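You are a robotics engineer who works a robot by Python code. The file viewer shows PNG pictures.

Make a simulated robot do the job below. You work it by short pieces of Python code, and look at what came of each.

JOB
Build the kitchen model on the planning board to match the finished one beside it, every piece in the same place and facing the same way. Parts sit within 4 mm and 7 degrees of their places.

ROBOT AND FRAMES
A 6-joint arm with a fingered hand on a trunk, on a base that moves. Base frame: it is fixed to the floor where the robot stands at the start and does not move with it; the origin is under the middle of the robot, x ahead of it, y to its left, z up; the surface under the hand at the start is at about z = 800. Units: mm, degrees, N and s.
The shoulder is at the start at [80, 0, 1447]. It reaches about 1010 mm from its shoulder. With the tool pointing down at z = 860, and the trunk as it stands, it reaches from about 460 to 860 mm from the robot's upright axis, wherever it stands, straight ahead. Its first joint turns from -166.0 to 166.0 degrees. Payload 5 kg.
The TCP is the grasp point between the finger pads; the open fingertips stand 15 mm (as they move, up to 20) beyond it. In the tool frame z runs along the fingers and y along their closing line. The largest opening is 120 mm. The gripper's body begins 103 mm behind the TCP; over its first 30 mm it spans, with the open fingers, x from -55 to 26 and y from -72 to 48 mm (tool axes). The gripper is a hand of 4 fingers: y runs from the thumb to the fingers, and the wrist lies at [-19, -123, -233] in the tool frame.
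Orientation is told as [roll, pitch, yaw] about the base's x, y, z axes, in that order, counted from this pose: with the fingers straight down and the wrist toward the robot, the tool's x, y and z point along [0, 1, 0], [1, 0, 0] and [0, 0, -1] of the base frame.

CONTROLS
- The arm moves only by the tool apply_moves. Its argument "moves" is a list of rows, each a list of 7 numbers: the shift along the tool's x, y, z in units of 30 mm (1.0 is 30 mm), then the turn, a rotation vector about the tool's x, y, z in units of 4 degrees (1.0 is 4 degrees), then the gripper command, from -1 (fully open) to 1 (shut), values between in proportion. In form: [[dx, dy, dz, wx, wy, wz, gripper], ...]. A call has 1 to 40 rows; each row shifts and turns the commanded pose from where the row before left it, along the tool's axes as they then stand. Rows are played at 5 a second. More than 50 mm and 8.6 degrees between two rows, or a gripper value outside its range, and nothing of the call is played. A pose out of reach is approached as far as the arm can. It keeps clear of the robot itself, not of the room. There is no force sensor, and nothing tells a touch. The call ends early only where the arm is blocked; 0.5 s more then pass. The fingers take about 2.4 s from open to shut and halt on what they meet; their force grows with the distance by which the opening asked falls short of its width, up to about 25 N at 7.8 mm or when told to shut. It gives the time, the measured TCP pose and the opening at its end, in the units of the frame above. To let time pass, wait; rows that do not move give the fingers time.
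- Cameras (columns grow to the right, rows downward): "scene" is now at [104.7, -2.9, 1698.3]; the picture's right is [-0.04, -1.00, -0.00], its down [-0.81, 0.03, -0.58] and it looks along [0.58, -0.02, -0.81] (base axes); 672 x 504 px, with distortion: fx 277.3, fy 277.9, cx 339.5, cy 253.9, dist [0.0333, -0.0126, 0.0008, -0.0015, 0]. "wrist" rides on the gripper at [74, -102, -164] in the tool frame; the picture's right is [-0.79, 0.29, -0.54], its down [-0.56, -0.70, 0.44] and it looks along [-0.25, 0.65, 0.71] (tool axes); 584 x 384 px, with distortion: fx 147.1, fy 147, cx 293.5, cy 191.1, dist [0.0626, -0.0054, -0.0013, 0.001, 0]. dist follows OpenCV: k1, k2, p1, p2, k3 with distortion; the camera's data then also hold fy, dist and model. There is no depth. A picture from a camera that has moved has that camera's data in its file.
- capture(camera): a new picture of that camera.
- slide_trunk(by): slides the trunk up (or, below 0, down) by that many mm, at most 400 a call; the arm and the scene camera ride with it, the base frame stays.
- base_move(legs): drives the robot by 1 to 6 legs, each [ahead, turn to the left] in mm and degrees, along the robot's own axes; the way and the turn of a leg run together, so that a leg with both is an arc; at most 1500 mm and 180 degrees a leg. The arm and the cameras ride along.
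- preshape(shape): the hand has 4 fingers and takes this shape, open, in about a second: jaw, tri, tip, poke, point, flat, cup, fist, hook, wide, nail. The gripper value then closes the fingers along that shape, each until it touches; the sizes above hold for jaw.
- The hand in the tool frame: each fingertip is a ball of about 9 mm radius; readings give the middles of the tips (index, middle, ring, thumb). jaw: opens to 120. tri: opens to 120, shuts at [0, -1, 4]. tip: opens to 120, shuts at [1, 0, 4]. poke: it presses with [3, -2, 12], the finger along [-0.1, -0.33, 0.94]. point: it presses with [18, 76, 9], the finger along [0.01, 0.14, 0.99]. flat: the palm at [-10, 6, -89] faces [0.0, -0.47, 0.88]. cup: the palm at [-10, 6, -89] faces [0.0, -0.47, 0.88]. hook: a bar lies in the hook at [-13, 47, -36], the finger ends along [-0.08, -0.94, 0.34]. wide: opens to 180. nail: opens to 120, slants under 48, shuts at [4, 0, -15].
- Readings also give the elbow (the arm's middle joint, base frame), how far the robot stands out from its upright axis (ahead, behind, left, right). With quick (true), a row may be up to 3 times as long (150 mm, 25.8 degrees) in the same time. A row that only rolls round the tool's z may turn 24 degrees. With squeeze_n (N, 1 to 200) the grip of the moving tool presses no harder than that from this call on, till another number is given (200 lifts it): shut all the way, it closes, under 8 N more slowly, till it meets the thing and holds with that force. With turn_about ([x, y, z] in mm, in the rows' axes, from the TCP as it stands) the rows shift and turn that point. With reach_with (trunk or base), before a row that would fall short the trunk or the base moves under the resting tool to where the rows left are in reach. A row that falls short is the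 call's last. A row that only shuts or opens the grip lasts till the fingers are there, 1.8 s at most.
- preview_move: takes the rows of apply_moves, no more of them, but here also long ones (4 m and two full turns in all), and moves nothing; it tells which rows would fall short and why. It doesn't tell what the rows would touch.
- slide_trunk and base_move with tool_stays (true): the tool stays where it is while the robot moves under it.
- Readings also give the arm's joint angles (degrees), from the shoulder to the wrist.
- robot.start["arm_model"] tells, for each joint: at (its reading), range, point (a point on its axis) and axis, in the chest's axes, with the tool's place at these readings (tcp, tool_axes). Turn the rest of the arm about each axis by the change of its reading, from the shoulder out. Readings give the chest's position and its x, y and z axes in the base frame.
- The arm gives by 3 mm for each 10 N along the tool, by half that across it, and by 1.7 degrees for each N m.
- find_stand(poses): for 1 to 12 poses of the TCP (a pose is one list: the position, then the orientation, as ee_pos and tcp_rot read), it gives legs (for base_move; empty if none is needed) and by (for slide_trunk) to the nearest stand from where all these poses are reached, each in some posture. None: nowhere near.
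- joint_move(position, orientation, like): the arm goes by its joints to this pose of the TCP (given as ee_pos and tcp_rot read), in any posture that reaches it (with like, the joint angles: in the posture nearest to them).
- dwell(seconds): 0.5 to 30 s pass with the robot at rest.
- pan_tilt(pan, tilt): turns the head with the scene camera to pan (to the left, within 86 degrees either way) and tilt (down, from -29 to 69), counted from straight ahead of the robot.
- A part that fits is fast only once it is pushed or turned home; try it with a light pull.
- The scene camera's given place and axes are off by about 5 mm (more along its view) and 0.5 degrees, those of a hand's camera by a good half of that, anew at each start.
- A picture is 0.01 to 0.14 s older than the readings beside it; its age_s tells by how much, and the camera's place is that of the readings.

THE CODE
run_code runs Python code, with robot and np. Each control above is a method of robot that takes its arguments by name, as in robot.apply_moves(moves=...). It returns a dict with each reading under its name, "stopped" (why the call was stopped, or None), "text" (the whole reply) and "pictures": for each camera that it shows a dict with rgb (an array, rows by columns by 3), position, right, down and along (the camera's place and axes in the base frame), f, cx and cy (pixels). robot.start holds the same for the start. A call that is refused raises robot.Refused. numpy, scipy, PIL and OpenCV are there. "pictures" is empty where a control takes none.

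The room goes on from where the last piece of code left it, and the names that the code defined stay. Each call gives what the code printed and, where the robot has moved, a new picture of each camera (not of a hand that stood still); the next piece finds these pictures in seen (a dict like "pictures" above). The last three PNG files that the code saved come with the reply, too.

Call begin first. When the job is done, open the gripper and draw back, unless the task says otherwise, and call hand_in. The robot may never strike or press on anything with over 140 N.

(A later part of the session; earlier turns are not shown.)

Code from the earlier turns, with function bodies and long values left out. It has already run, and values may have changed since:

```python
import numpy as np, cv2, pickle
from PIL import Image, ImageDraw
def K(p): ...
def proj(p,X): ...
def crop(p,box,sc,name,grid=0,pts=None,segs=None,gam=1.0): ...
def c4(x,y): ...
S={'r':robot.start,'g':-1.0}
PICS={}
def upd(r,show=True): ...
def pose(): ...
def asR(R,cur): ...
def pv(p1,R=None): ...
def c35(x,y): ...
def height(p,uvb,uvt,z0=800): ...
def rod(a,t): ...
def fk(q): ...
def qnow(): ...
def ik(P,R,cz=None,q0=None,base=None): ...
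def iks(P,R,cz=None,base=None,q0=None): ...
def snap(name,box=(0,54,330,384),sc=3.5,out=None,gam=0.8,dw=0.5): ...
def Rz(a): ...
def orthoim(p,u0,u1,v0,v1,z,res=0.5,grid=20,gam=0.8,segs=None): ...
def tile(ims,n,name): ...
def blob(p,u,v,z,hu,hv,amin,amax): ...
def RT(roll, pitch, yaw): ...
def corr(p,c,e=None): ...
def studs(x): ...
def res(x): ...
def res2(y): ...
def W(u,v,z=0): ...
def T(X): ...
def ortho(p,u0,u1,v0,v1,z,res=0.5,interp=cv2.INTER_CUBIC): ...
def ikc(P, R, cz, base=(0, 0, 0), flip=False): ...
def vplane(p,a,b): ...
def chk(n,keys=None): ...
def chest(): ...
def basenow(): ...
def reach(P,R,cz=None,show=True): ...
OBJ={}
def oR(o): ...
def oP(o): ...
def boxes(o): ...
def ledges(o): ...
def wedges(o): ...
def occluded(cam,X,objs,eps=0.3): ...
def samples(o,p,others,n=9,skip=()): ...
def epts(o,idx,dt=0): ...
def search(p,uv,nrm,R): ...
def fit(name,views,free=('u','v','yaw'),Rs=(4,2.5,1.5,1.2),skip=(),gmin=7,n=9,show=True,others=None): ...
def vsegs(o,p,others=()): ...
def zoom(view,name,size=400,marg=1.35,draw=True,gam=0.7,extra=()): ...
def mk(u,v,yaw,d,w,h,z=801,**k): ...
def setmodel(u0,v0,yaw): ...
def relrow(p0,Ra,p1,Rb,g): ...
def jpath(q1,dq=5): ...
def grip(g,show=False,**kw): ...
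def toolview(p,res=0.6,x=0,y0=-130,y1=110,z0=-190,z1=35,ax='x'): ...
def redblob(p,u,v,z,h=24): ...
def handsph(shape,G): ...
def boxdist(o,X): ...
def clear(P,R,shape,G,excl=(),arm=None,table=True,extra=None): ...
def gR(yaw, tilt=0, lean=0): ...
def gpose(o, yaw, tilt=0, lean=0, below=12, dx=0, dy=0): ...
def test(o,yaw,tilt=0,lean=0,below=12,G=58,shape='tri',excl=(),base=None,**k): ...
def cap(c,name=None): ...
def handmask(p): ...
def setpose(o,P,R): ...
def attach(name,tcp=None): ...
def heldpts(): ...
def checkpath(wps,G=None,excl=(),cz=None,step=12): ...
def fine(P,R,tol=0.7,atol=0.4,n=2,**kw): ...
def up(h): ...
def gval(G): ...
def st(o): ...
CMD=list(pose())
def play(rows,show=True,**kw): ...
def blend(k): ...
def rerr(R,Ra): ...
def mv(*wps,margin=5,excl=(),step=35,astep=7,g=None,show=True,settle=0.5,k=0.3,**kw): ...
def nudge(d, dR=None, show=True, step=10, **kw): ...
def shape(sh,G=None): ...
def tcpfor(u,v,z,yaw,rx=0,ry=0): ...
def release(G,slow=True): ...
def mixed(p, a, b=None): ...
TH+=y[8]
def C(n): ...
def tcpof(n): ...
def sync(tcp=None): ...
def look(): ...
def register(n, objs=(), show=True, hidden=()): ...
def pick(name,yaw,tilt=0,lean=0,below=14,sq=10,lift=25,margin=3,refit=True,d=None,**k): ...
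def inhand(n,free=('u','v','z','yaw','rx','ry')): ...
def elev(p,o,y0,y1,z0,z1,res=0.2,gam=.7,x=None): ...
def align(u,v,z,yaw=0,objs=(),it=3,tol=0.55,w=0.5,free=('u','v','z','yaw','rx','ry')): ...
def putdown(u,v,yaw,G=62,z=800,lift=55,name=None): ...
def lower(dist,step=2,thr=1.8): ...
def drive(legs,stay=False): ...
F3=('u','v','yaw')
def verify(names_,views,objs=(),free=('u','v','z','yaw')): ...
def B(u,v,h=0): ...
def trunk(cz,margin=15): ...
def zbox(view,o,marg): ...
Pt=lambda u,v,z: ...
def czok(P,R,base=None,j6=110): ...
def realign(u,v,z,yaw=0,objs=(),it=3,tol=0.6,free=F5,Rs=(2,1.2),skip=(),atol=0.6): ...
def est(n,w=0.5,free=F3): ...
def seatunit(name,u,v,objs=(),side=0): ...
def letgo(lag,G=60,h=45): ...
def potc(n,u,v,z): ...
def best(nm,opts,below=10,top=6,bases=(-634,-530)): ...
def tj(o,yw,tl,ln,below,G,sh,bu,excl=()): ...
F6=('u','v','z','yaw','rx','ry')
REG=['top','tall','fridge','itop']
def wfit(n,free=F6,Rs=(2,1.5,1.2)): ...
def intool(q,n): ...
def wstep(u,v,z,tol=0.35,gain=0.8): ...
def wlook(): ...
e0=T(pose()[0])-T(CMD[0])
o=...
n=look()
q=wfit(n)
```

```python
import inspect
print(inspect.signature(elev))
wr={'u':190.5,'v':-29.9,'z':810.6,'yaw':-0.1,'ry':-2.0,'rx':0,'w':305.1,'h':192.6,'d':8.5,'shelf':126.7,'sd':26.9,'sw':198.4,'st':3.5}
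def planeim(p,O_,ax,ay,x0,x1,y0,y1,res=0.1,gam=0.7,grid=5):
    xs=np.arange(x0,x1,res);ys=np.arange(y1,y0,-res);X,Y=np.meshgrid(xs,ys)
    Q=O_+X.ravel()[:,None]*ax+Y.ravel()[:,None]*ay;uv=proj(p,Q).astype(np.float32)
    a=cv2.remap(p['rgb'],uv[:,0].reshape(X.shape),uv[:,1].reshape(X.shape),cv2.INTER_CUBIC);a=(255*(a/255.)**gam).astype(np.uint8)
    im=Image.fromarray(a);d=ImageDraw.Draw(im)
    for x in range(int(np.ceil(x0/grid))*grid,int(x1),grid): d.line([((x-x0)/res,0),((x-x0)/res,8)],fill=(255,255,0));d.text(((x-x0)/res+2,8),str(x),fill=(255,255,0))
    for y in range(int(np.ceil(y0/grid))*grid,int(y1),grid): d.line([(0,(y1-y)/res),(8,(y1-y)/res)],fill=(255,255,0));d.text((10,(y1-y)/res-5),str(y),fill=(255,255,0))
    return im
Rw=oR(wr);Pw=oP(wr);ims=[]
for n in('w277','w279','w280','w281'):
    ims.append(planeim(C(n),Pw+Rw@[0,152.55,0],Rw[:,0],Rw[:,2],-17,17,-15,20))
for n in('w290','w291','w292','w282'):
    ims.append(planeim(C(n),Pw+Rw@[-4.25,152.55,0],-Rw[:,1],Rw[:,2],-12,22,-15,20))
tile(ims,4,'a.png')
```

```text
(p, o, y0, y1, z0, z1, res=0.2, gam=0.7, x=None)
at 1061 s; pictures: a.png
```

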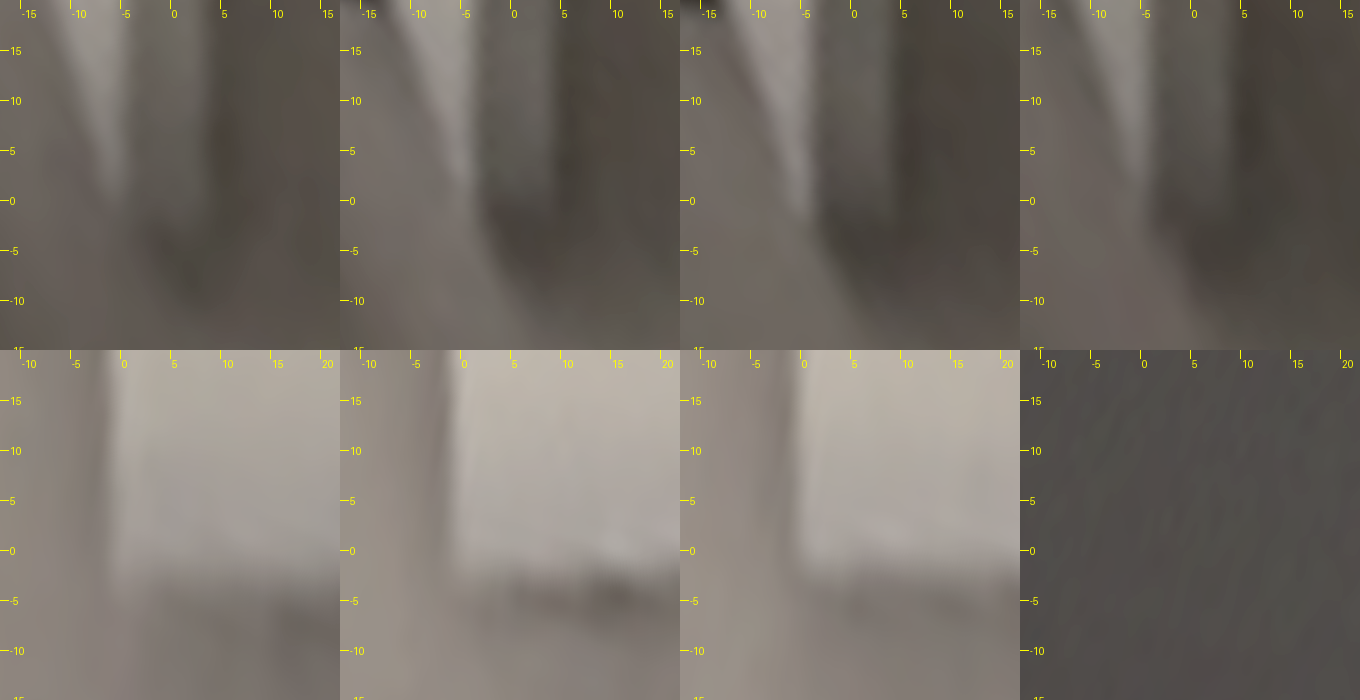

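```python
def wstep(u,v,z,ry=0,tol=0.35,gain=0.9,n=None):
    if n is None: n=wlook()
    tc=tcpof(n);o=OBJ['wall']
    da=np.array([-o['rx'],ry-o['ry'],-o['yaw']]);da[np.abs(da)<[.25,.3,tol]]=0;da*=gain
    P,R=tcpfor(u,v,z,o['yaw']+da[2],o['rx']+da[0],o['ry']+da[1]);nudge(T(P)-T(tc[0]),rerr(R,tc[1]),show=False,step=3)
wstep(32,0,823.5,ry=1.8)
n=wlook()
wstep(30,0,823,ry=1.8,n=n)
n=wlook()
tile([zoom(n,'wall',900,marg=1.2,extra=('tall','fridge'))],1,'a.png')
```

```text
w337 {'u': 33.6, 'v': 5.1, 'z': 824.6, 'yaw': 1.0, 'rx': 0.9, 'ry': -1.0} [-1.49  0.1   3.57]
w338 {'u': 32.5, 'v': -1.8, 'z': 823.3, 'yaw': 0.1, 'rx': -0.7, 'ry': 1.8} [-2.19  0.62  3.49]
w339 {'u': 29.6, 'v': -1.5, 'z': 822.9, 'yaw': 0.0, 'rx': -0.4, 'ry': 1.8} [-2.35  0.58  3.46]
at 1064 s; pictures: scene, wrist, a.png
```

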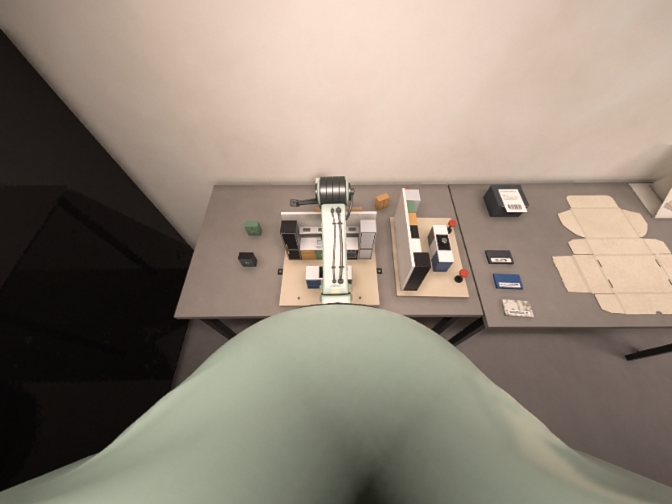

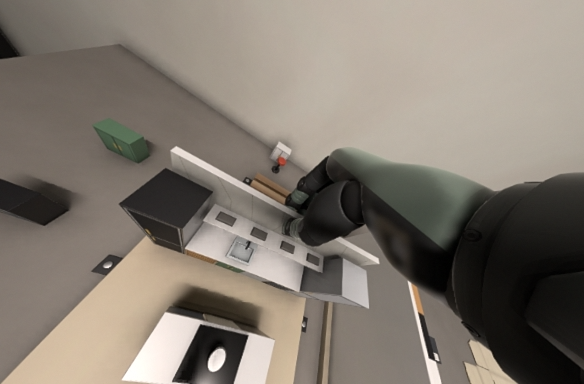

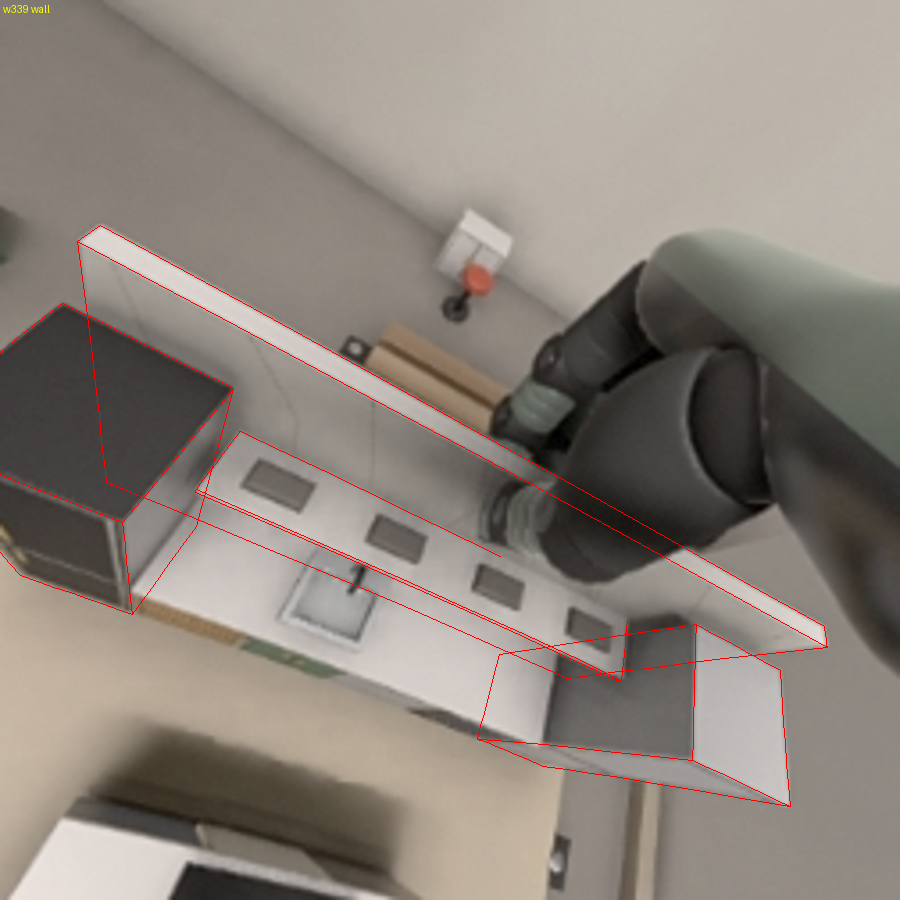

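```python
nudge([0,1.5,0],show=False);n=wlook()
o=OBJ['wall']
nudge([27.0-o['u'],float(np.clip(-o['v'],-1,1))*0.7,0],show=False);n=wlook()
e0=T(pose()[0])-T(CMD[0])
for i in range(3):
    e=nudge([0,0,-2.5],show=False)-e0;n=wlook();print('   lag',e.round(1),'top',round(OBJ['wall']['z']+192.6,1))
    if e[2]>2.0 or abs(OBJ['wall']['rx'])>1.2: break
tile([zoom(n,'wall',900,marg=1.2,extra=('tall','fridge'))],1,'a.png')
```

```text
w340 {'u': 29.3, 'v': 0.8, 'z': 823.0, 'yaw': 0.1, 'rx': -0.3, 'ry': 1.8} [-2.26  0.53  3.5 ]
w341 {'u': 28.4, 'v': -0.6, 'z': 822.7, 'yaw': -0.1, 'rx': -0.4, 'ry': 1.5} [-2.34  0.27  3.28]
w342 {'u': 27.9, 'v': -0.3, 'z': 820.5, 'yaw': -0.3, 'rx': -0.4, 'ry': 1.5} [-2.29  0.24  3.12]
   lag [-0.2  0.3  0.6] top 1013.1
w343 {'u': 28.0, 'v': -0.4, 'z': 818.5, 'yaw': -0.3, 'rx': -0.4, 'ry': 1.6} [-2.35  0.34  3.07]
   lag [0.9 1.4 1.7] top 1011.1
w344 {'u': 28.3, 'v': -0.2, 'z': 815.8, 'yaw': -0.4, 'rx': -0.3, 'ry': 1.6} [-2.29  0.29  2.99]
   lag [ 1.4 -0.8  1.8] top 1008.4
at 1069 s; pictures: scene, wrist, a.png
```

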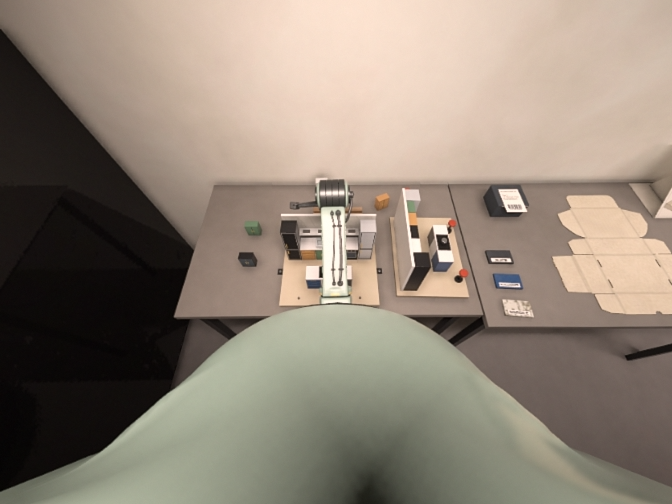

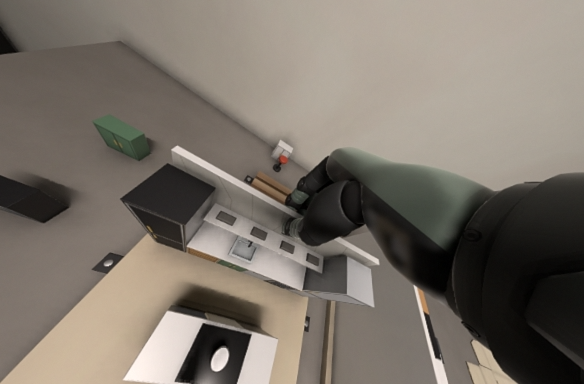

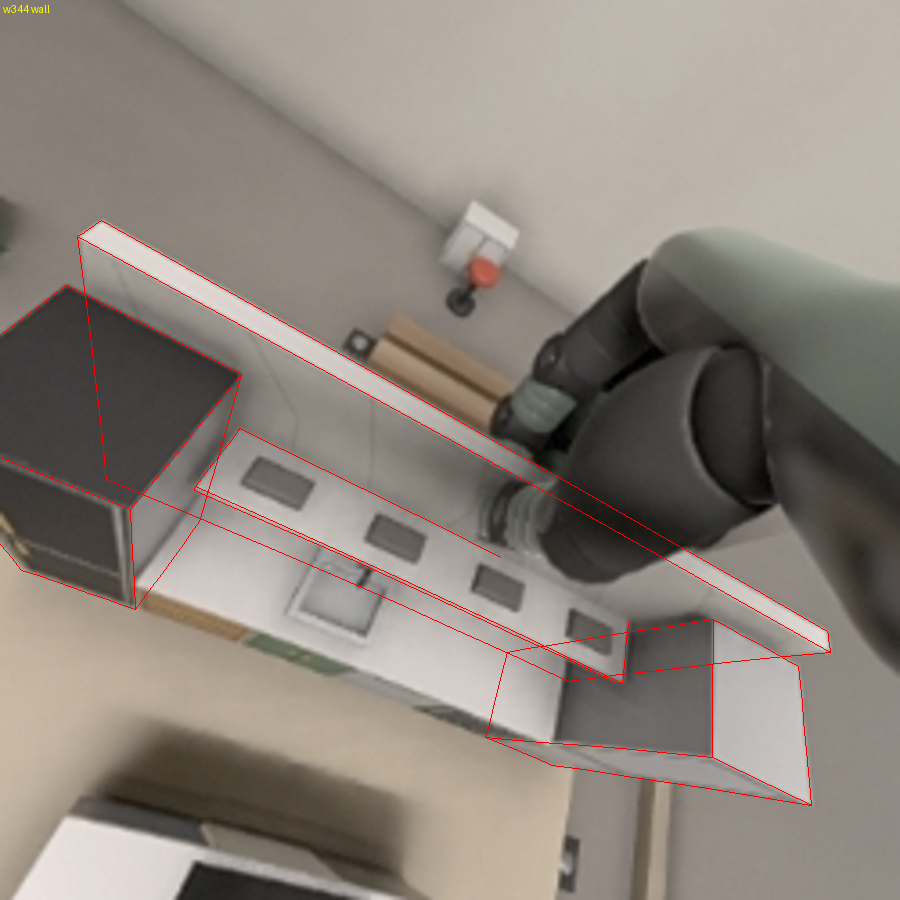

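```python
nudge([-1.8,0,-1.5],[0,-0.6,0],show=False);n=wlook()
nudge([-1.6,0,-1.5],[0,-0.55,0],show=False);n=wlook()
for i in range(6):
    e=nudge([0,0,-2.2],show=False)-e0;n=wlook();print('   lag',e.round(1),'top',round(OBJ['wall']['z']+192.6,1))
    if e[2]>3.2 or abs(OBJ['wall']['rx'])>1.2: break
tile([zoom(n,'wall',900,marg=1.2,extra=('tall','fridge'))],1,'a.png')
```

```text
w345 {'u': 28.6, 'v': -0.4, 'z': 813.8, 'yaw': -0.5, 'rx': -0.4, 'ry': 0.8} [-2.3   0.04  2.92]
w346 {'u': 28.5, 'v': -0.4, 'z': 812.7, 'yaw': -0.6, 'rx': -0.4, 'ry': 0.4} [-2.31  0.03  2.92]
w347 {'u': 28.5, 'v': -0.3, 'z': 810.6, 'yaw': -0.6, 'rx': -0.4, 'ry': 0.5} [-2.3   0.17  2.92]
   lag [-0.2  0.2  1.4] top 1003.2
w348 {'u': 28.8, 'v': 0.1, 'z': 808.5, 'yaw': -0.6, 'rx': -0.3, 'ry': 0.2} [-2.21 -0.16  2.91]
   lag [-0.7  1.4  1.8] top 1001.1
w349 {'u': 28.8, 'v': 0.1, 'z': 806.0, 'yaw': -0.6, 'rx': -0.3, 'ry': 0.2} [-2.27 -0.17  2.88]
   lag [ 0.8 -0.1  0.1] top 998.6
w350 {'u': 28.6, 'v': -1.4, 'z': 804.8, 'yaw': -0.6, 'rx': -0.9, 'ry': 0.3} [-2.73 -0.05  2.9 ]
   lag [0.8 0.9 2.8] top 997.4
w351 {'u': 28.7, 'v': -1.3, 'z': 804.8, 'yaw': -0.5, 'rx': -0.8, 'ry': 0.4} [-2.74  0.2   2.89]
   lag [1.1 0.9 4.8] top 997.4
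at 1076 s; pictures: scene, wrist, a.png
```

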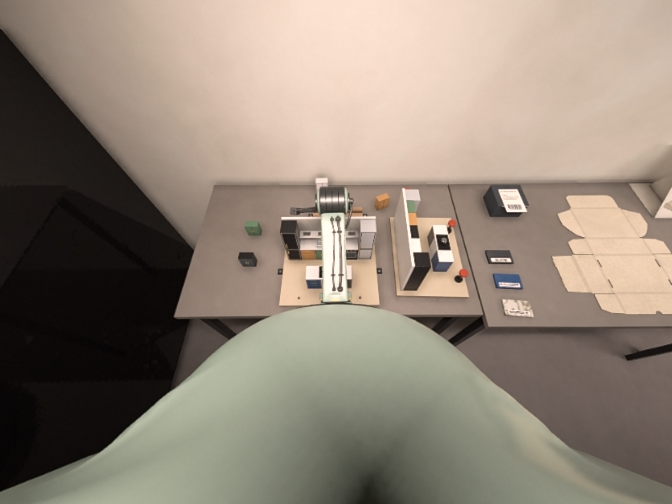

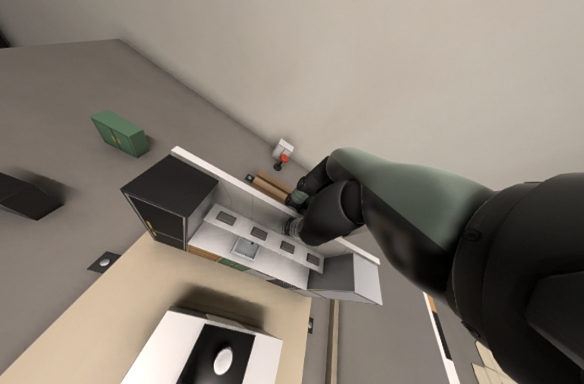

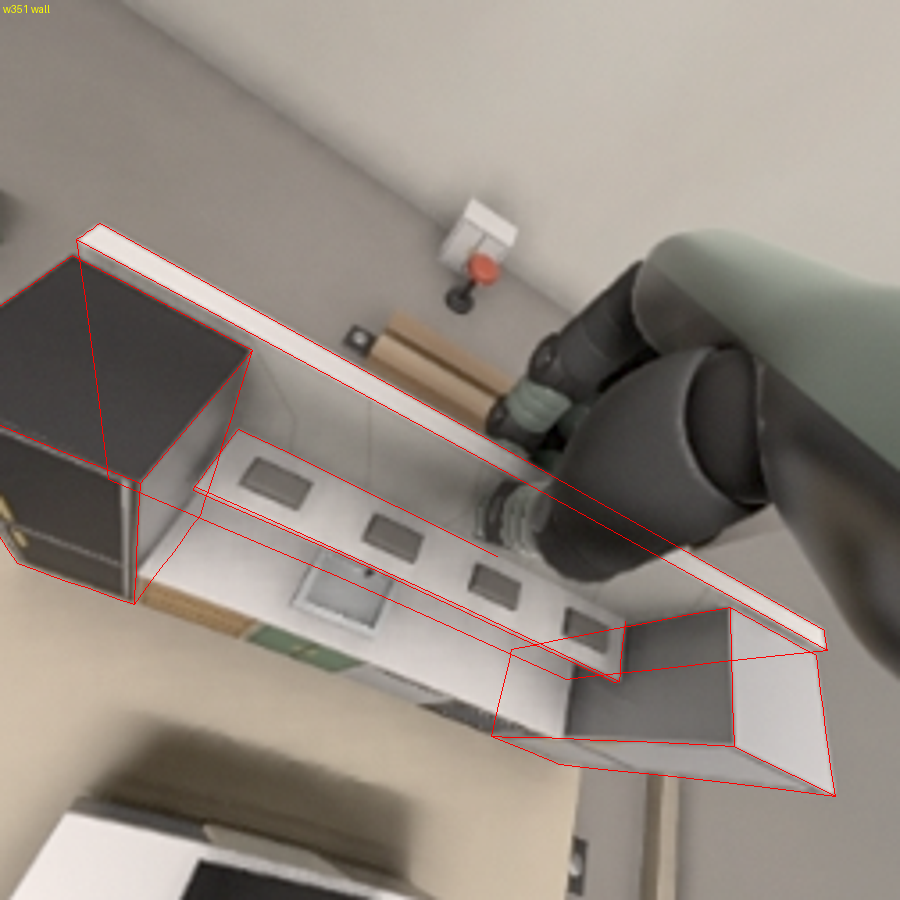

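```python
n1=letgo(3.8,G=30,h=45)
mv((W(20,-100,1040),RT(0,0,0)));n2=look()
mv((W(-30,-20,1030),RT(0,0,0)));n3=look()
mv((W(60,60,1040),RT(0,0,-45)));n4=look()
VW=[n1,n2,n3,n4]
for n in VW: register(n,REG)
OBJ['wall'].update(u=28.9,v=0,rx=0,ry=0,yaw=0)
fit('wall',VW,F6,Rs=(2,1.5,1.2),n=21)
for k in('tall','fridge'):
    t=dict(OBJ[k]);fit(t,VW,('u','v','z','yaw','rx','ry'),Rs=(2,1.2),n=15,others=[b for kk,b in OBJ.items() if kk!=k])
tile([zoom(n,'wall',700,marg=1.1) for n in VW],2,'a.png')
```

```text
at [  20.1 -100.8 1041.2] err [ 0.1 -0.8  1.2] [ 0.1 -0.  -0.1] gap 30.7 clr [(23.5, 'wall'), (32.4, 'fridge')] j6 90
at [ -31.1  -21.4 1029.3] err [-1.1 -1.4 -0.7] [ 0.1 -0.  -0.1] gap 30.7 clr [(24.1, 'wall'), (33.1, 'fridge')] j6 91
at [  61.7   60.3 1039.2] err [ 1.7  0.3 -0.8] [ 0.1 -0.3  0.3] gap 30.7 clr [(22.0, 'wall'), (42.4, 'tall')] j6 99
reg w352 [] 150 [-0.2 -0.1  0.7] [-0.18 -0.   -0.  ]
reg w353 [] 150 [ 0.3 -0.2  2. ] [-0.03 -0.09 -0.  ]
reg w354 ['s0', 's1'] 116 [ 0.3 -0.2  1.1] [-0.04  0.07  0.06]
reg w355 [] 112 [-1.5  0.7  0. ] [-0.03  0.02 -0.04]
wall {'u': 28.6, 'v': -0.3, 'z': 805.5, 'yaw': -0.1, 'rx': -0.2, 'ry': -0.1} n 516 views 4 med 0.12
 {'u': -0.3, 'v': 127.7, 'z': 815.8, 'yaw': -0.6, 'rx': -0.1, 'ry': -0.1} n 283 views 4 med 0.2
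 {'u': 2.1, 'v': -130.1, 'z': 815.6, 'yaw': 0.1, 'rx': -0.6, 'ry': -0.7} n 183 views 4 med 0.11
at 1087 s; pictures: scene, wrist, a.png
```

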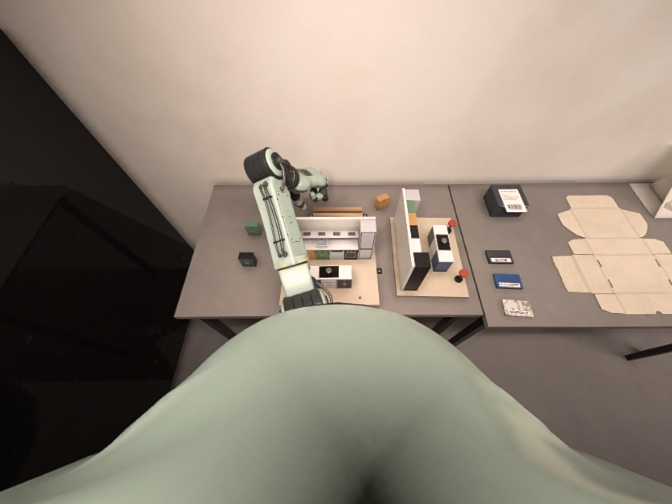

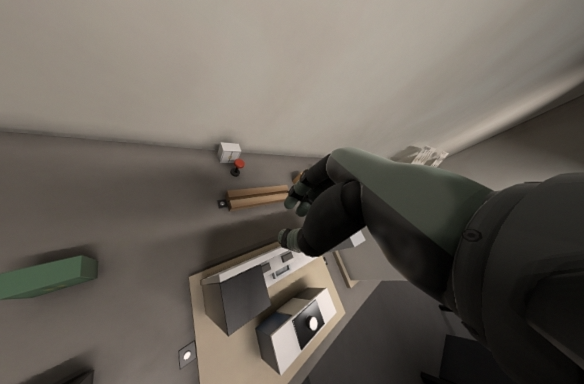

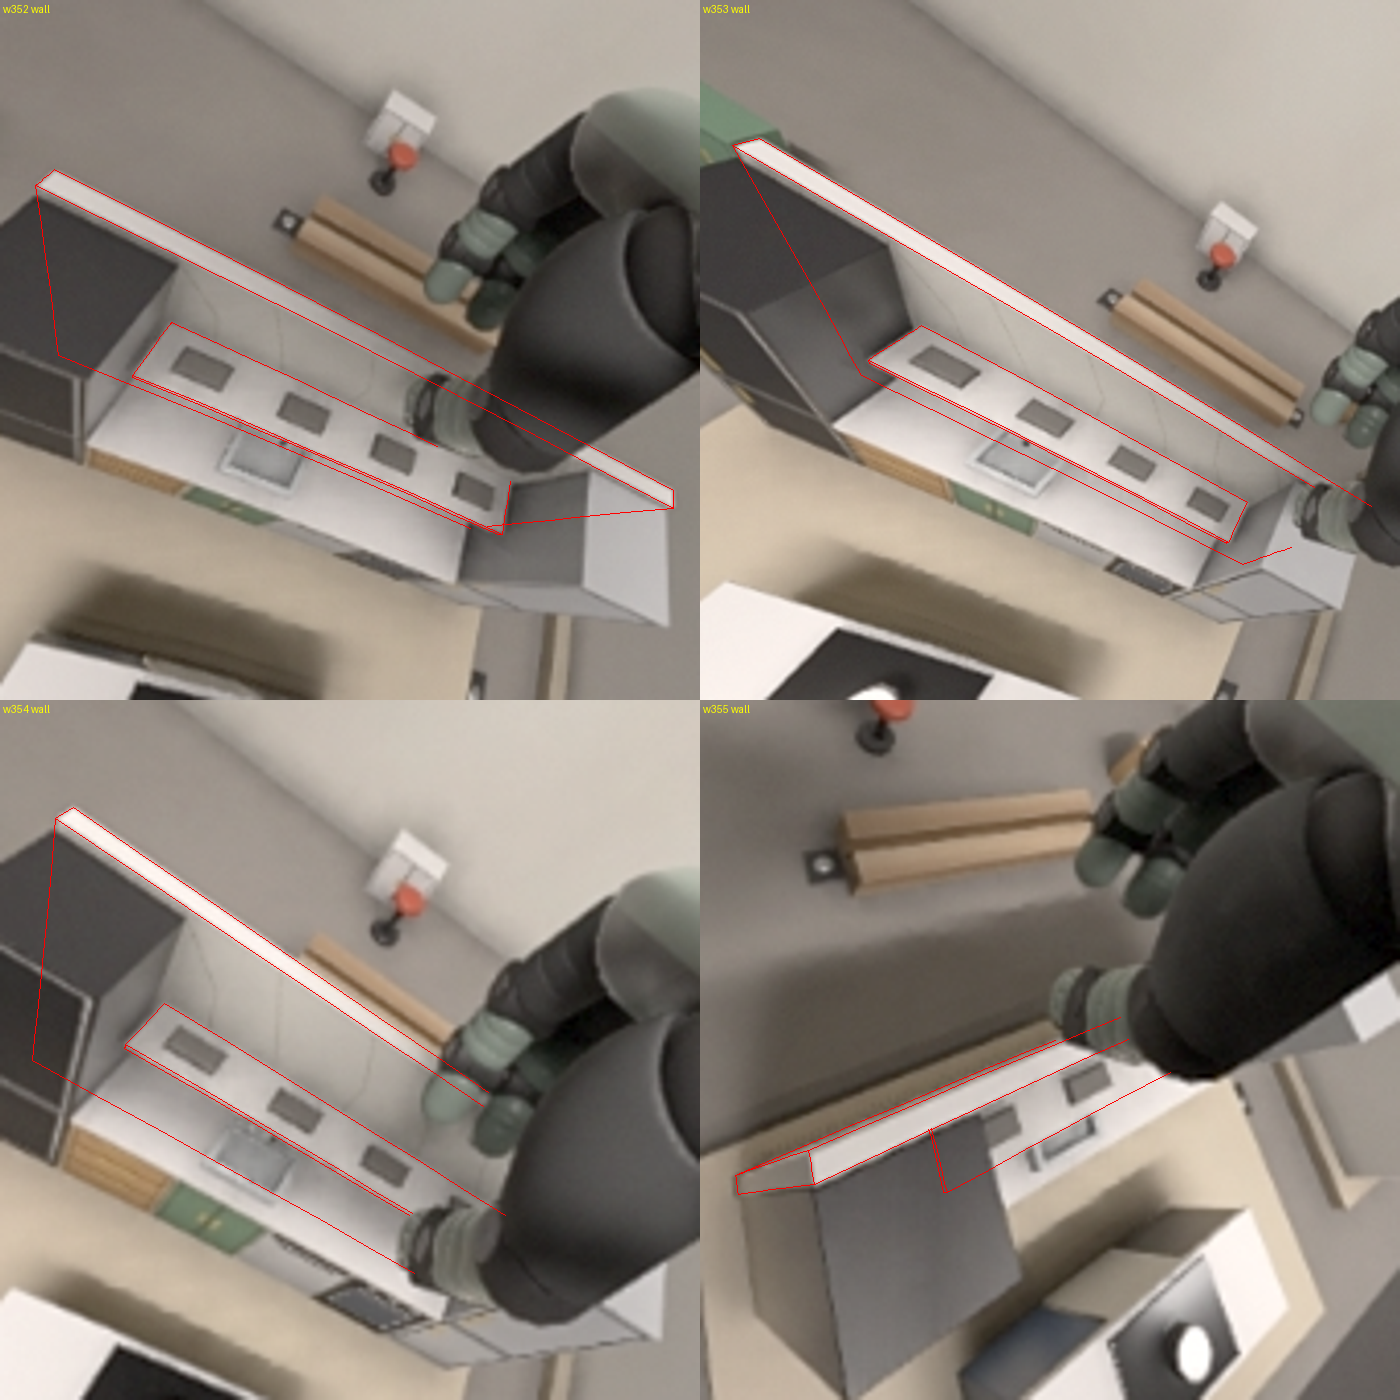

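```python
tile([orthoim(C(n),-12,36,-110,110,z,0.16,grid=10) for n,z in [(n1,932.2),(n1,936),(n2,936),(n3,936),(n4,936)]],1,'a.png')
def studc(n,u,v,z):
    a,U,V=ortho(C(n),u-11,u+11,v-17,v+17,z,0.2);g=a.astype(float).mean(2)
    lo=np.median(g[40:70,55:115]);hi=np.percentile(g,85);m=g<(lo+hi)/2
    return U[m].mean(),V[m].mean(),np.ptp(U[m]),np.ptp(V[m])
for n in VW[:3]:
    print(n,T(C(n)['position']).round(0),[np.round(studc(n,10.3,v,934.2),1).tolist() for v in(76.5,25.5,-25.5,-76.5)])
print(st('wall'))
# model: cabinets relative to wall
ims=[]
for v in ['w30','w33']:
    ims.append(orthoim(C(v),-160,160,-320,-240,992,0.3,grid=10,gam=0.7).rotate(90,expand=True))
tile(ims,1,'b.png')
```

```text
w352 [ -70.   73. 1195.] [[10.7, 76.6, 14.0, 25.8], [10.9, 25.4, 17.6, 25.6], [11.0, -25.2, 17.8, 26.2], [11.2, -78.8, 17.8, 30.4]]
w353 [ -85.  -27. 1206.] [[11.0, 76.9, 17.4, 30.6], [11.0, 24.8, 17.6, 25.6], [11.0, -26.1, 14.8, 25.6], [11.2, -78.7, 17.8, 29.0]]
w354 [-136.   52. 1195.] [[10.6, 76.5, 15.0, 25.4], [10.6, 24.9, 15.8, 25.0], [10.8, -25.7, 15.2, 26.2], [8.7, -77.9, 21.8, 33.8]]
{'u': 28.6, 'v': -0.3, 'z': 805.5, 'yaw': -0.1, 'rx': -0.2, 'ry': -0.1}
at 1087 s; pictures: a.png, b.png
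```

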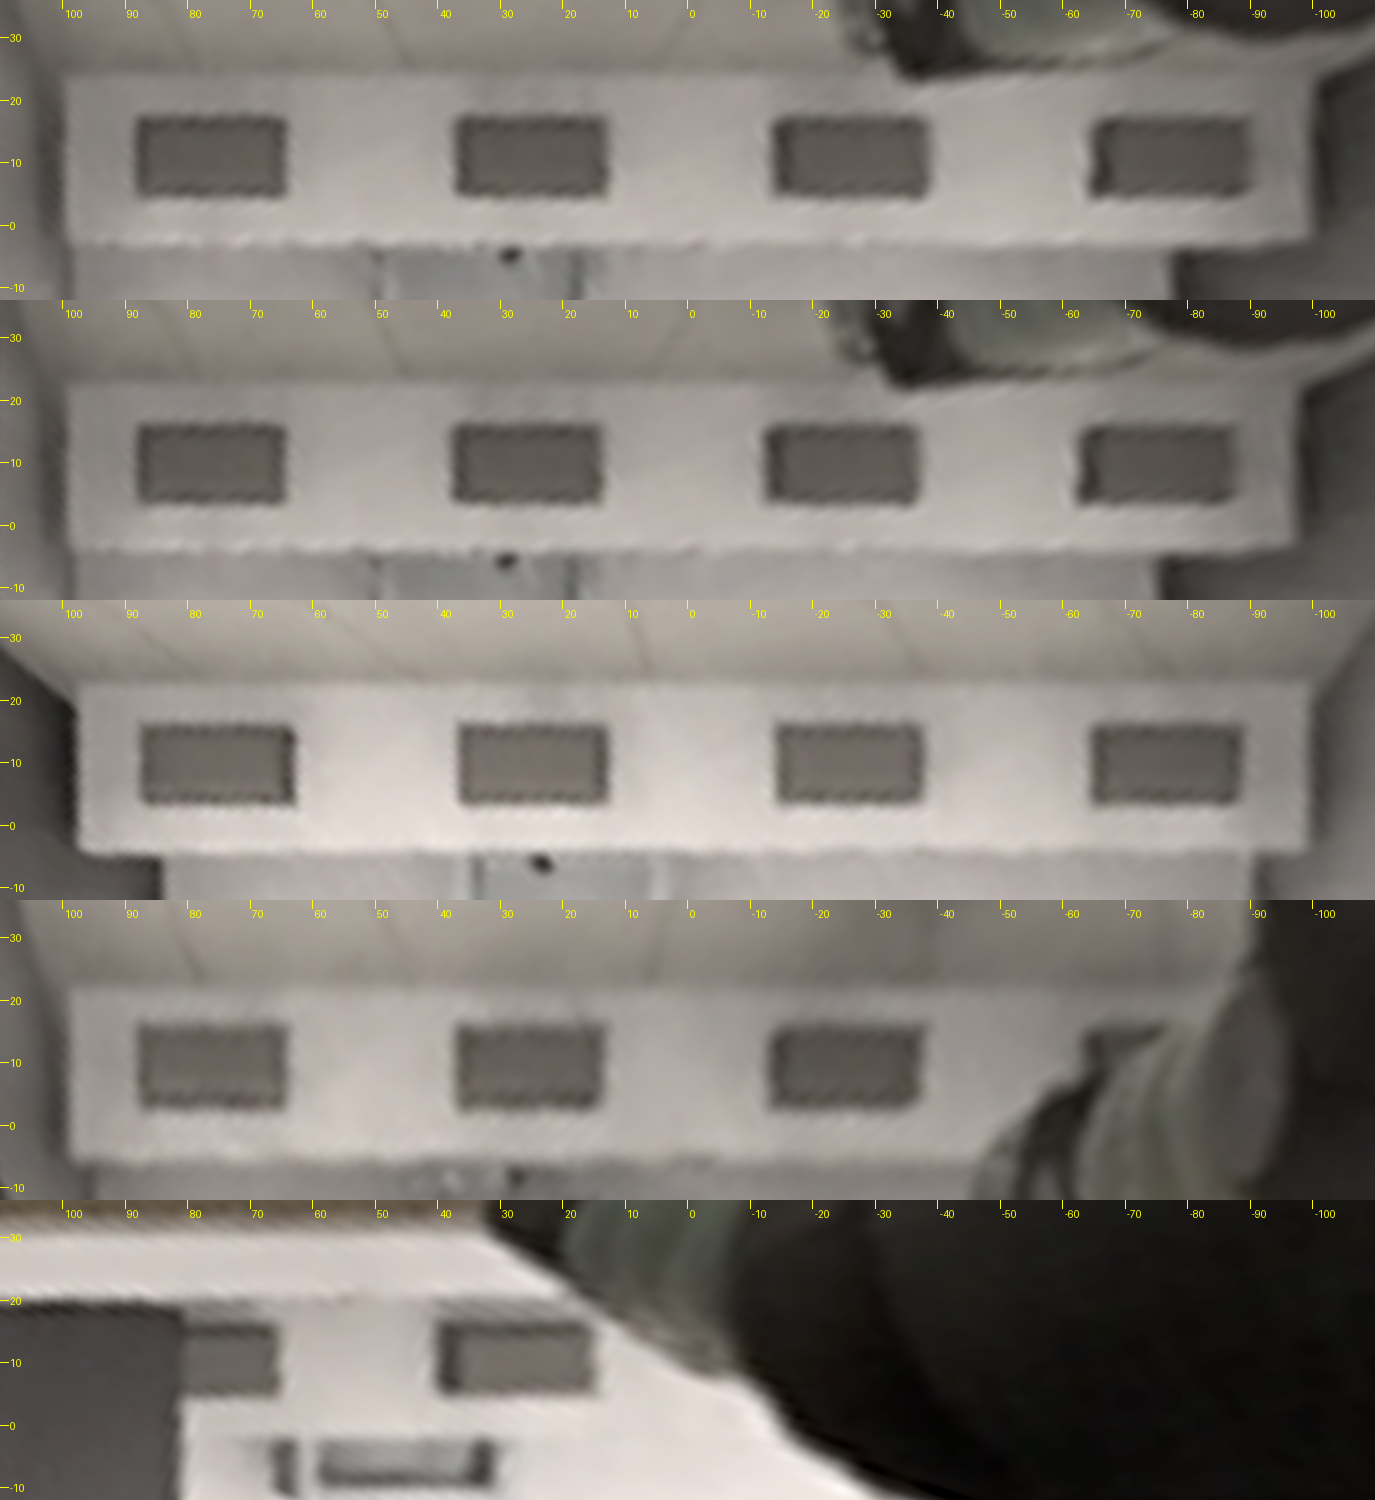

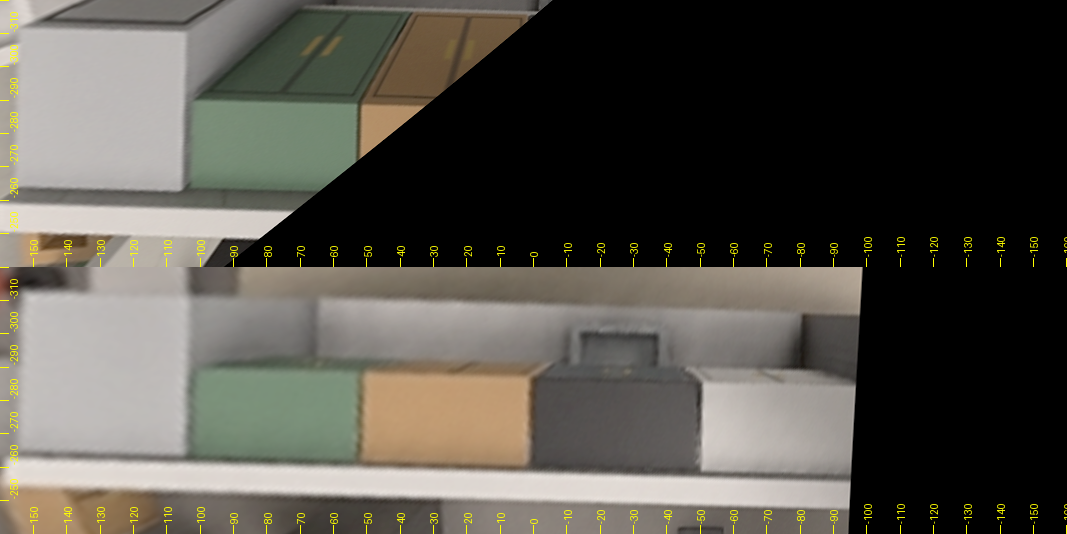

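```python
for k in('dcab','gcab','ocab','wcab'): OBJ[k]['h']=58.5
ZSH=932.2;SV={'wcab':76.3,'dcab':25.2,'ocab':-25.8,'gcab':-76.8};US=10.6
for tl in(25,30,35):
    tj(OBJ['dcab'],-90,tl,0,3.5,60,'tip',-634,excl=('dcab',));tj(OBJ['gcab'],-90,tl,0,3.5,60,'tip',-634,excl=('gcab','dcab'))
    tj(dict(OBJ['dcab'],u=US,v=25.2,z=ZSH,yaw=0),-90,tl,0,3.5,60,'tip',-634,excl=('dcab',))
    tj(dict(OBJ['dcab'],u=-60,v=200,z=1010,yaw=0),-90,tl,0,3.5,60,'tip',-634,excl=('dcab',))
for bu in(-634,-530,-424):
    for tl in(25,35):
        tj(OBJ['wcab'],-90,tl,0,3.5,60,'tip',bu,excl=('wcab',));tj(OBJ['ocab'],-90,tl,0,3.5,60,'tip',bu,excl=('ocab',))
```

```text
(-28, 299, 800) (-90, 25, 0) -634 [(45.0, 'table'), (85.1, 'tall')] [(1400, 36, -41, -104)]
(110, 301, 800) (-90, 25, 0) -634 [(45.0, 'table'), (97.2, 'wall')] [(1200, 60, -44, -105)]
(11, 25, 932) (-90, 25, 0) -634 [(3.3, 'wall'), (16.0, 'tall')] [(1400, 20, -46, -109), (1500, 15, -43, -99)]
(-60, 200, 1010) (-90, 25, 0) -634 [(70.4, 'tall'), (98.1, 'wall')] []
(-28, 299, 800) (-90, 30, 0) -634 [(44.9, 'table'), (85.8, 'board')] [(1350, 34, -46, -108), (1450, 37, -43, -95)]
(110, 301, 800) (-90, 30, 0) -634 [(44.9, 'table'), (96.1, 'wall')] [(1200, 56, -47, -104), (1300, 57, -45, -92)]
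(11, 25, 932) (-90, 30, 0) -634 [(3.2, 'wall'), (15.6, 'tall')] [(1400, 18, -47, -106), (1500, 13, -45, -95)]
(-60, 200, 1010) (-90, 30, 0) -634 [(70.5, 'tall'), (98.1, 'wall')] []
(-28, 299, 800) (-90, 35, 0) -634 [(44.9, 'table'), (85.6, 'board')] [(1350, 32, -49, -106), (1450, 35, -47, -93)]
(110, 301, 800) (-90, 35, 0) -634 [(44.9, 'table'), (95.4, 'wall')] [(1200, 53, -50, -103), (1300, 53, -48, -92)]
(11, 25, 932) (-90, 35, 0) -634 [(3.2, 'wall'), (15.2, 'tall')] [(1350, 18, -50, -107), (1450, 12, -47, -96), (1550, 10, -47, -85)]
(-60, 200, 1010) (-90, 35, 0) -634 [(70.5, 'tall'), (98.2, 'wall')] [(1550, 17, -52, -108)]
(337, 37, 800) (-90, 25, 0) -634 [(16.2, 'room'), (19.5, 'st1')] []
(240, -213, 800) (-90, 25, 0) -634 [(-4.2, 'mwall'), (-2.0, 'mfridge')] [(1200, 46, -17, -75), (1300, 42, -19, -62), (1400, 44, -23, -45)]
(337, 37, 800) (-90, 35, 0) -634 [(10.3, 'st1'), (16.8, 'room')] []
(240, -213, 800) (-90, 35, 0) -634 [(-16.1, 'mfridge'), (-15.8, 'mwall')] [(1200, 41, -12, -69), (1300, 37, -13, -55), (1400, 38, -18, -38)]
(337, 37, 800) (-90, 25, 0) -530 [(16.2, 'room'), (19.5, 'st1')] [(1200, 54, -41, -92), (1300, 53, -42, -80)]
(240, -213, 800) (-90, 25, 0) -530 [(-4.2, 'mwall'), (-2.0, 'mfridge')] [(1200, 33, -15, -87), (1300, 26, -16, -74), (1400, 24, -18, -59), (1500, 26, -23, -42)]
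(337, 37, 800) (-90, 35, 0) -530 [(10.3, 'st1'), (16.8, 'room')] [(1200, 47, -44, -87), (1300, 45, -45, -77), (1400, 53, -53, -60)]
(240, -213, 800) (-90, 35, 0) -530 [(-16.1, 'mfridge'), (-15.8, 'mwall')] [(1200, 28, -9, -79), (1300, 22, -10, -65), (1400, 20, -12, -49), (1500, 22, -17, -32)]
(337, 37, 800) (-90, 25, 0) -424 [(16.2, 'room'), (19.5, 'st1')] [(1200, 38, -44, -105), (1300, 33, -42, -96), (1400, 31, -42, -84), (1500, 36, -46, -69)]
(240, -213, 800) (-90, 25, 0) -424 [(-4.2, 'mwall'), (-2.0, 'mfridge')] [(1200, 21, -13, -95), (1300, 13, -13, -80), (1400, 9, -14, -65), (1500, 8, -18, -48)]
(337, 37, 800) (-90, 35, 0) -424 [(10.3, 'st1'), (16.8, 'room')] [(1200, 32, -46, -99), (1300, 27, -45, -89), (1400, 26, -46, -78), (1500, 30, -51, -64)]
(240, -213, 800) (-90, 35, 0) -424 [(-16.1, 'mfridge'), (-15.8, 'mwall')] [(1200, 16, -6, -87), (1300, 8, -6, -70), (1400, 5, -8, -54), (1500, 5, -10, -37)]
at 1087 s; pictures: none, as the robot has not moved
```

```python
TL=35
def cR(yaw=0,tl=None): return gR(TH+yaw-90,TL if tl is None else tl)
mv(W(40,150,1060),step=30)
shape('tip',61)
P,R=gpose(OBJ['dcab'],-90,TL,0,3.5)
mv((W(-20,290,1000),cR(35,20)),step=30)
mv((P+up(45),R),step=25)
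n1=look();fit('dcab',[n1],F3,Rs=(3,2,1.2),n=15)
P,R=gpose(OBJ['dcab'],-90,TL,0,3.5)
mv((P+up(22),R),step=25)
n2=look();fit('dcab',[n2],F3,Rs=(2,1.2),n=15)
print(S['r']['joint angles'],chest()[0])
tile([zoom(n1,'dcab',500,gam=.5),zoom(n2,'dcab',500,gam=.5)],2,'a.png')
```

```text
at [  40.3  151.  1060.3] err [0.3 1.  0.3] [0.1 0.2 0.1] gap 30.7 clr [(30.6, 'wall'), (39.1, 'tall')] j6 105
at [-21.  291.5 999.5] err [-1.   1.5 -0.5] [-0.1  0.1 -0.1] gap 61.4 clr [(33.4, 'wall'), (40.4, 'tall')] j6 104
at [-30.7 297.8 903.7] err [-0.3 -0.9  0. ] [-0.1 -0.1  0. ] gap 61.4 clr [(34.3, 'dcab'), (75.8, 'tall')] j6 97
dcab {'u': -28.1, 'v': 298.6, 'yaw': -1.2} n 26 views 1 med 0.05
at [-31.9 297.9 880.9] err [-1.3 -0.7  0.2] [-0.1 -0.1 -0.2] gap 61.4 clr [(14.0, 'dcab'), (66.9, 'table')] j6 93
dcab {'u': -29.1, 'v': 298.6, 'yaw': -1.7} n 33 views 1 med 0.03
[-50.8, 35.5, 0.0, 42.3, -47.3, -93.0, 158.2] [   5.8   46.4 1478.4]
at 1098 s; pictures: scene, wrist, a.png
```

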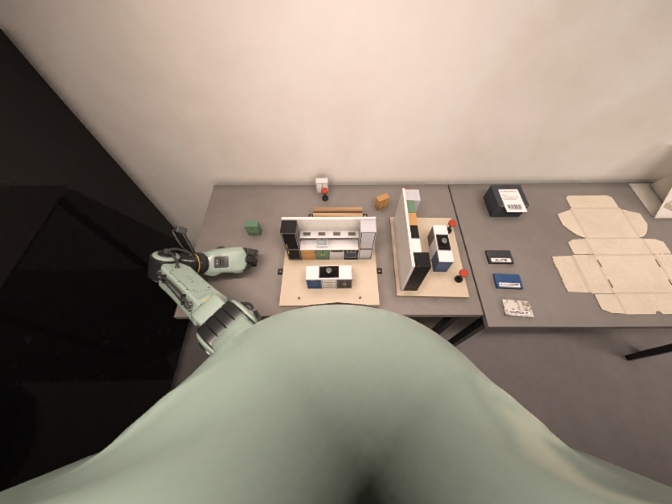

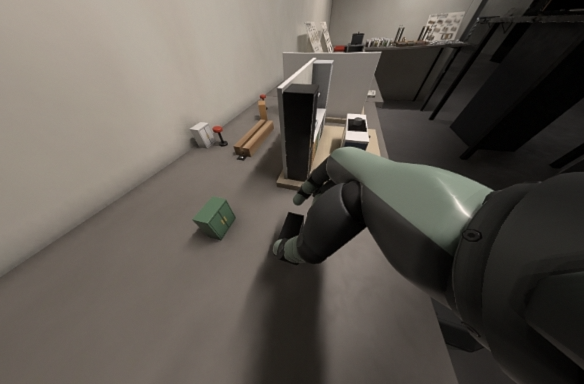

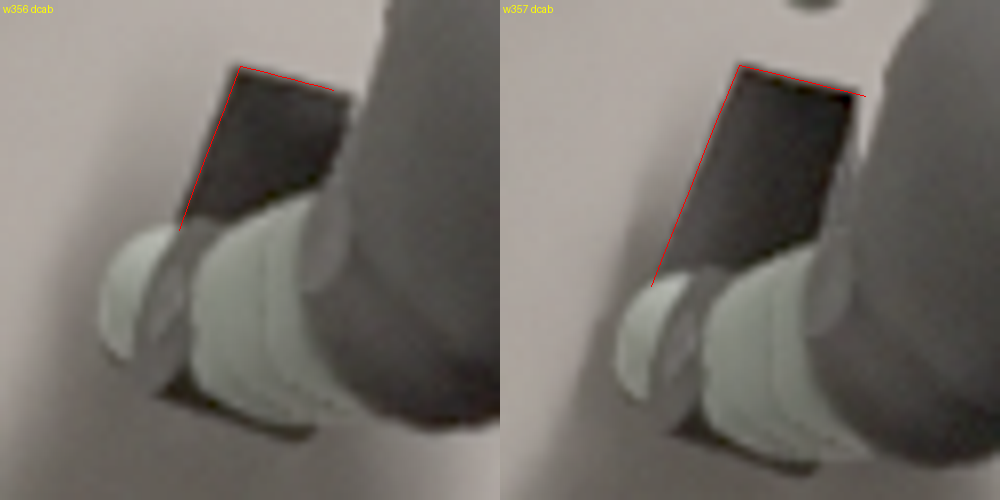

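```python
def cabpick(nm,below=3.5,sq=6,tl=None,lift=13):
    tl=TL if tl is None else tl;o=OBJ[nm]
    P,R=gpose(o,-90,tl,0,below);P=P+R@np.array([0,1.3,0])
    mv((P,R),margin=2,step=10,excl=(nm,))
    n=look();fit(nm,[n],F3,Rs=(2,1.2),n=15)
    P,R=gpose(o,-90,tl,0,below);P=P+R@np.array([0,1.3,0]);tc=tcpof(n);d=T(P)-T(tc[0]);da=rerr(R,tc[1]);print('corr',d.round(1),da.round(1))
    if np.abs(d).max()>0.7 or abs(da[2])>0.8: nudge(d,[0,0,da[2]] if abs(da[2])>0.8 else None,step=4)
    grip(1,squeeze_n=sq);upd(robot.dwell(seconds=0.8),False)
    n=look();fit(nm,[n],F3,Rs=(2,1.2),n=15);tc=tcpof(n);attach(nm,tc)
    tips=[(oR(o).T@(tc[0]+tc[1]@np.array(t)-oP(o))).round(1) for t in(S['r']['fingertips'][0],S['r']['fingertips'][3])]
    print('gap',S['r']['finger_gap'],'tips in cabinet',tips)
    if lift: nudge([0,0,lift],step=5)
    return n,look()
na,nb=cabpick('dcab')
q=inhand(nb,F3)
upd(robot.dwell(seconds=12),False);nc=look();q=inhand(nc,F3);print(S['r']['finger_gap'],S['r']['fingertips'])
tile([zoom(n,'dcab',500,gam=.5,marg=1.5,draw=False) for n in(nb,nc)]+[crop(PICS[n],(255,180,335,280),5,None,gam=.5) for n in(na,nc)],2,'a.png')
```

```text
at [-32.8 297.6 858.1] err [-1.1  0.2 -0.6] [-0.1 -0.1  0.3] gap 61.4 clr [(44.9, 'table'), (83.9, 'board')] j6 89
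dcab {'u': -28.1, 'v': 297.5, 'yaw': 0.3} n 58 views 1 med 0.21
corr [ 2.2 -1.4  0.2] [0.2 0.1 1.7]
nudge [-29.7 295.2 859.5] err [ 0.2 -0.8  0.8] [-0.1  0.  -0. ] gap 61.4
dcab {'u': -27.8, 'v': 296.6, 'yaw': -0.3} n 30 views 1 med 0.17
gap 44.2 tips in cabinet [array([  0.4, -30.2,  55.7]), array([-0.4, 33.9, 56. ])]
nudge [-28.3 296.3 872.7] err [1.6 0.3 1. ] [-0.3  0.  -0. ] gap 44.7
held model {'u': -26.9, 'v': 297.5, 'z': 813.3, 'yaw': -0.3, 'rx': -0.1, 'ry': -0.1} fit {'u': -26.8, 'v': 297.4, 'z': 813.3, 'yaw': 0.1, 'rx': -0.1, 'ry': -0.1}
held model {'u': -26.9, 'v': 297.3, 'z': 813.1, 'yaw': -0.3, 'rx': -0.1, 'ry': -0.1} fit {'u': -27.1, 'v': 297.9, 'z': 813.1, 'yaw': 0.3, 'rx': -0.1, 'ry': -0.1}
44.4 [[0.3, 30.2, 4.6], [-10.9, -1.5, -69.0], [-33.1, -5.0, -78.3], [0.2, -33.9, 4.0]]
at 1117 s; pictures: scene, wrist, a.png
```

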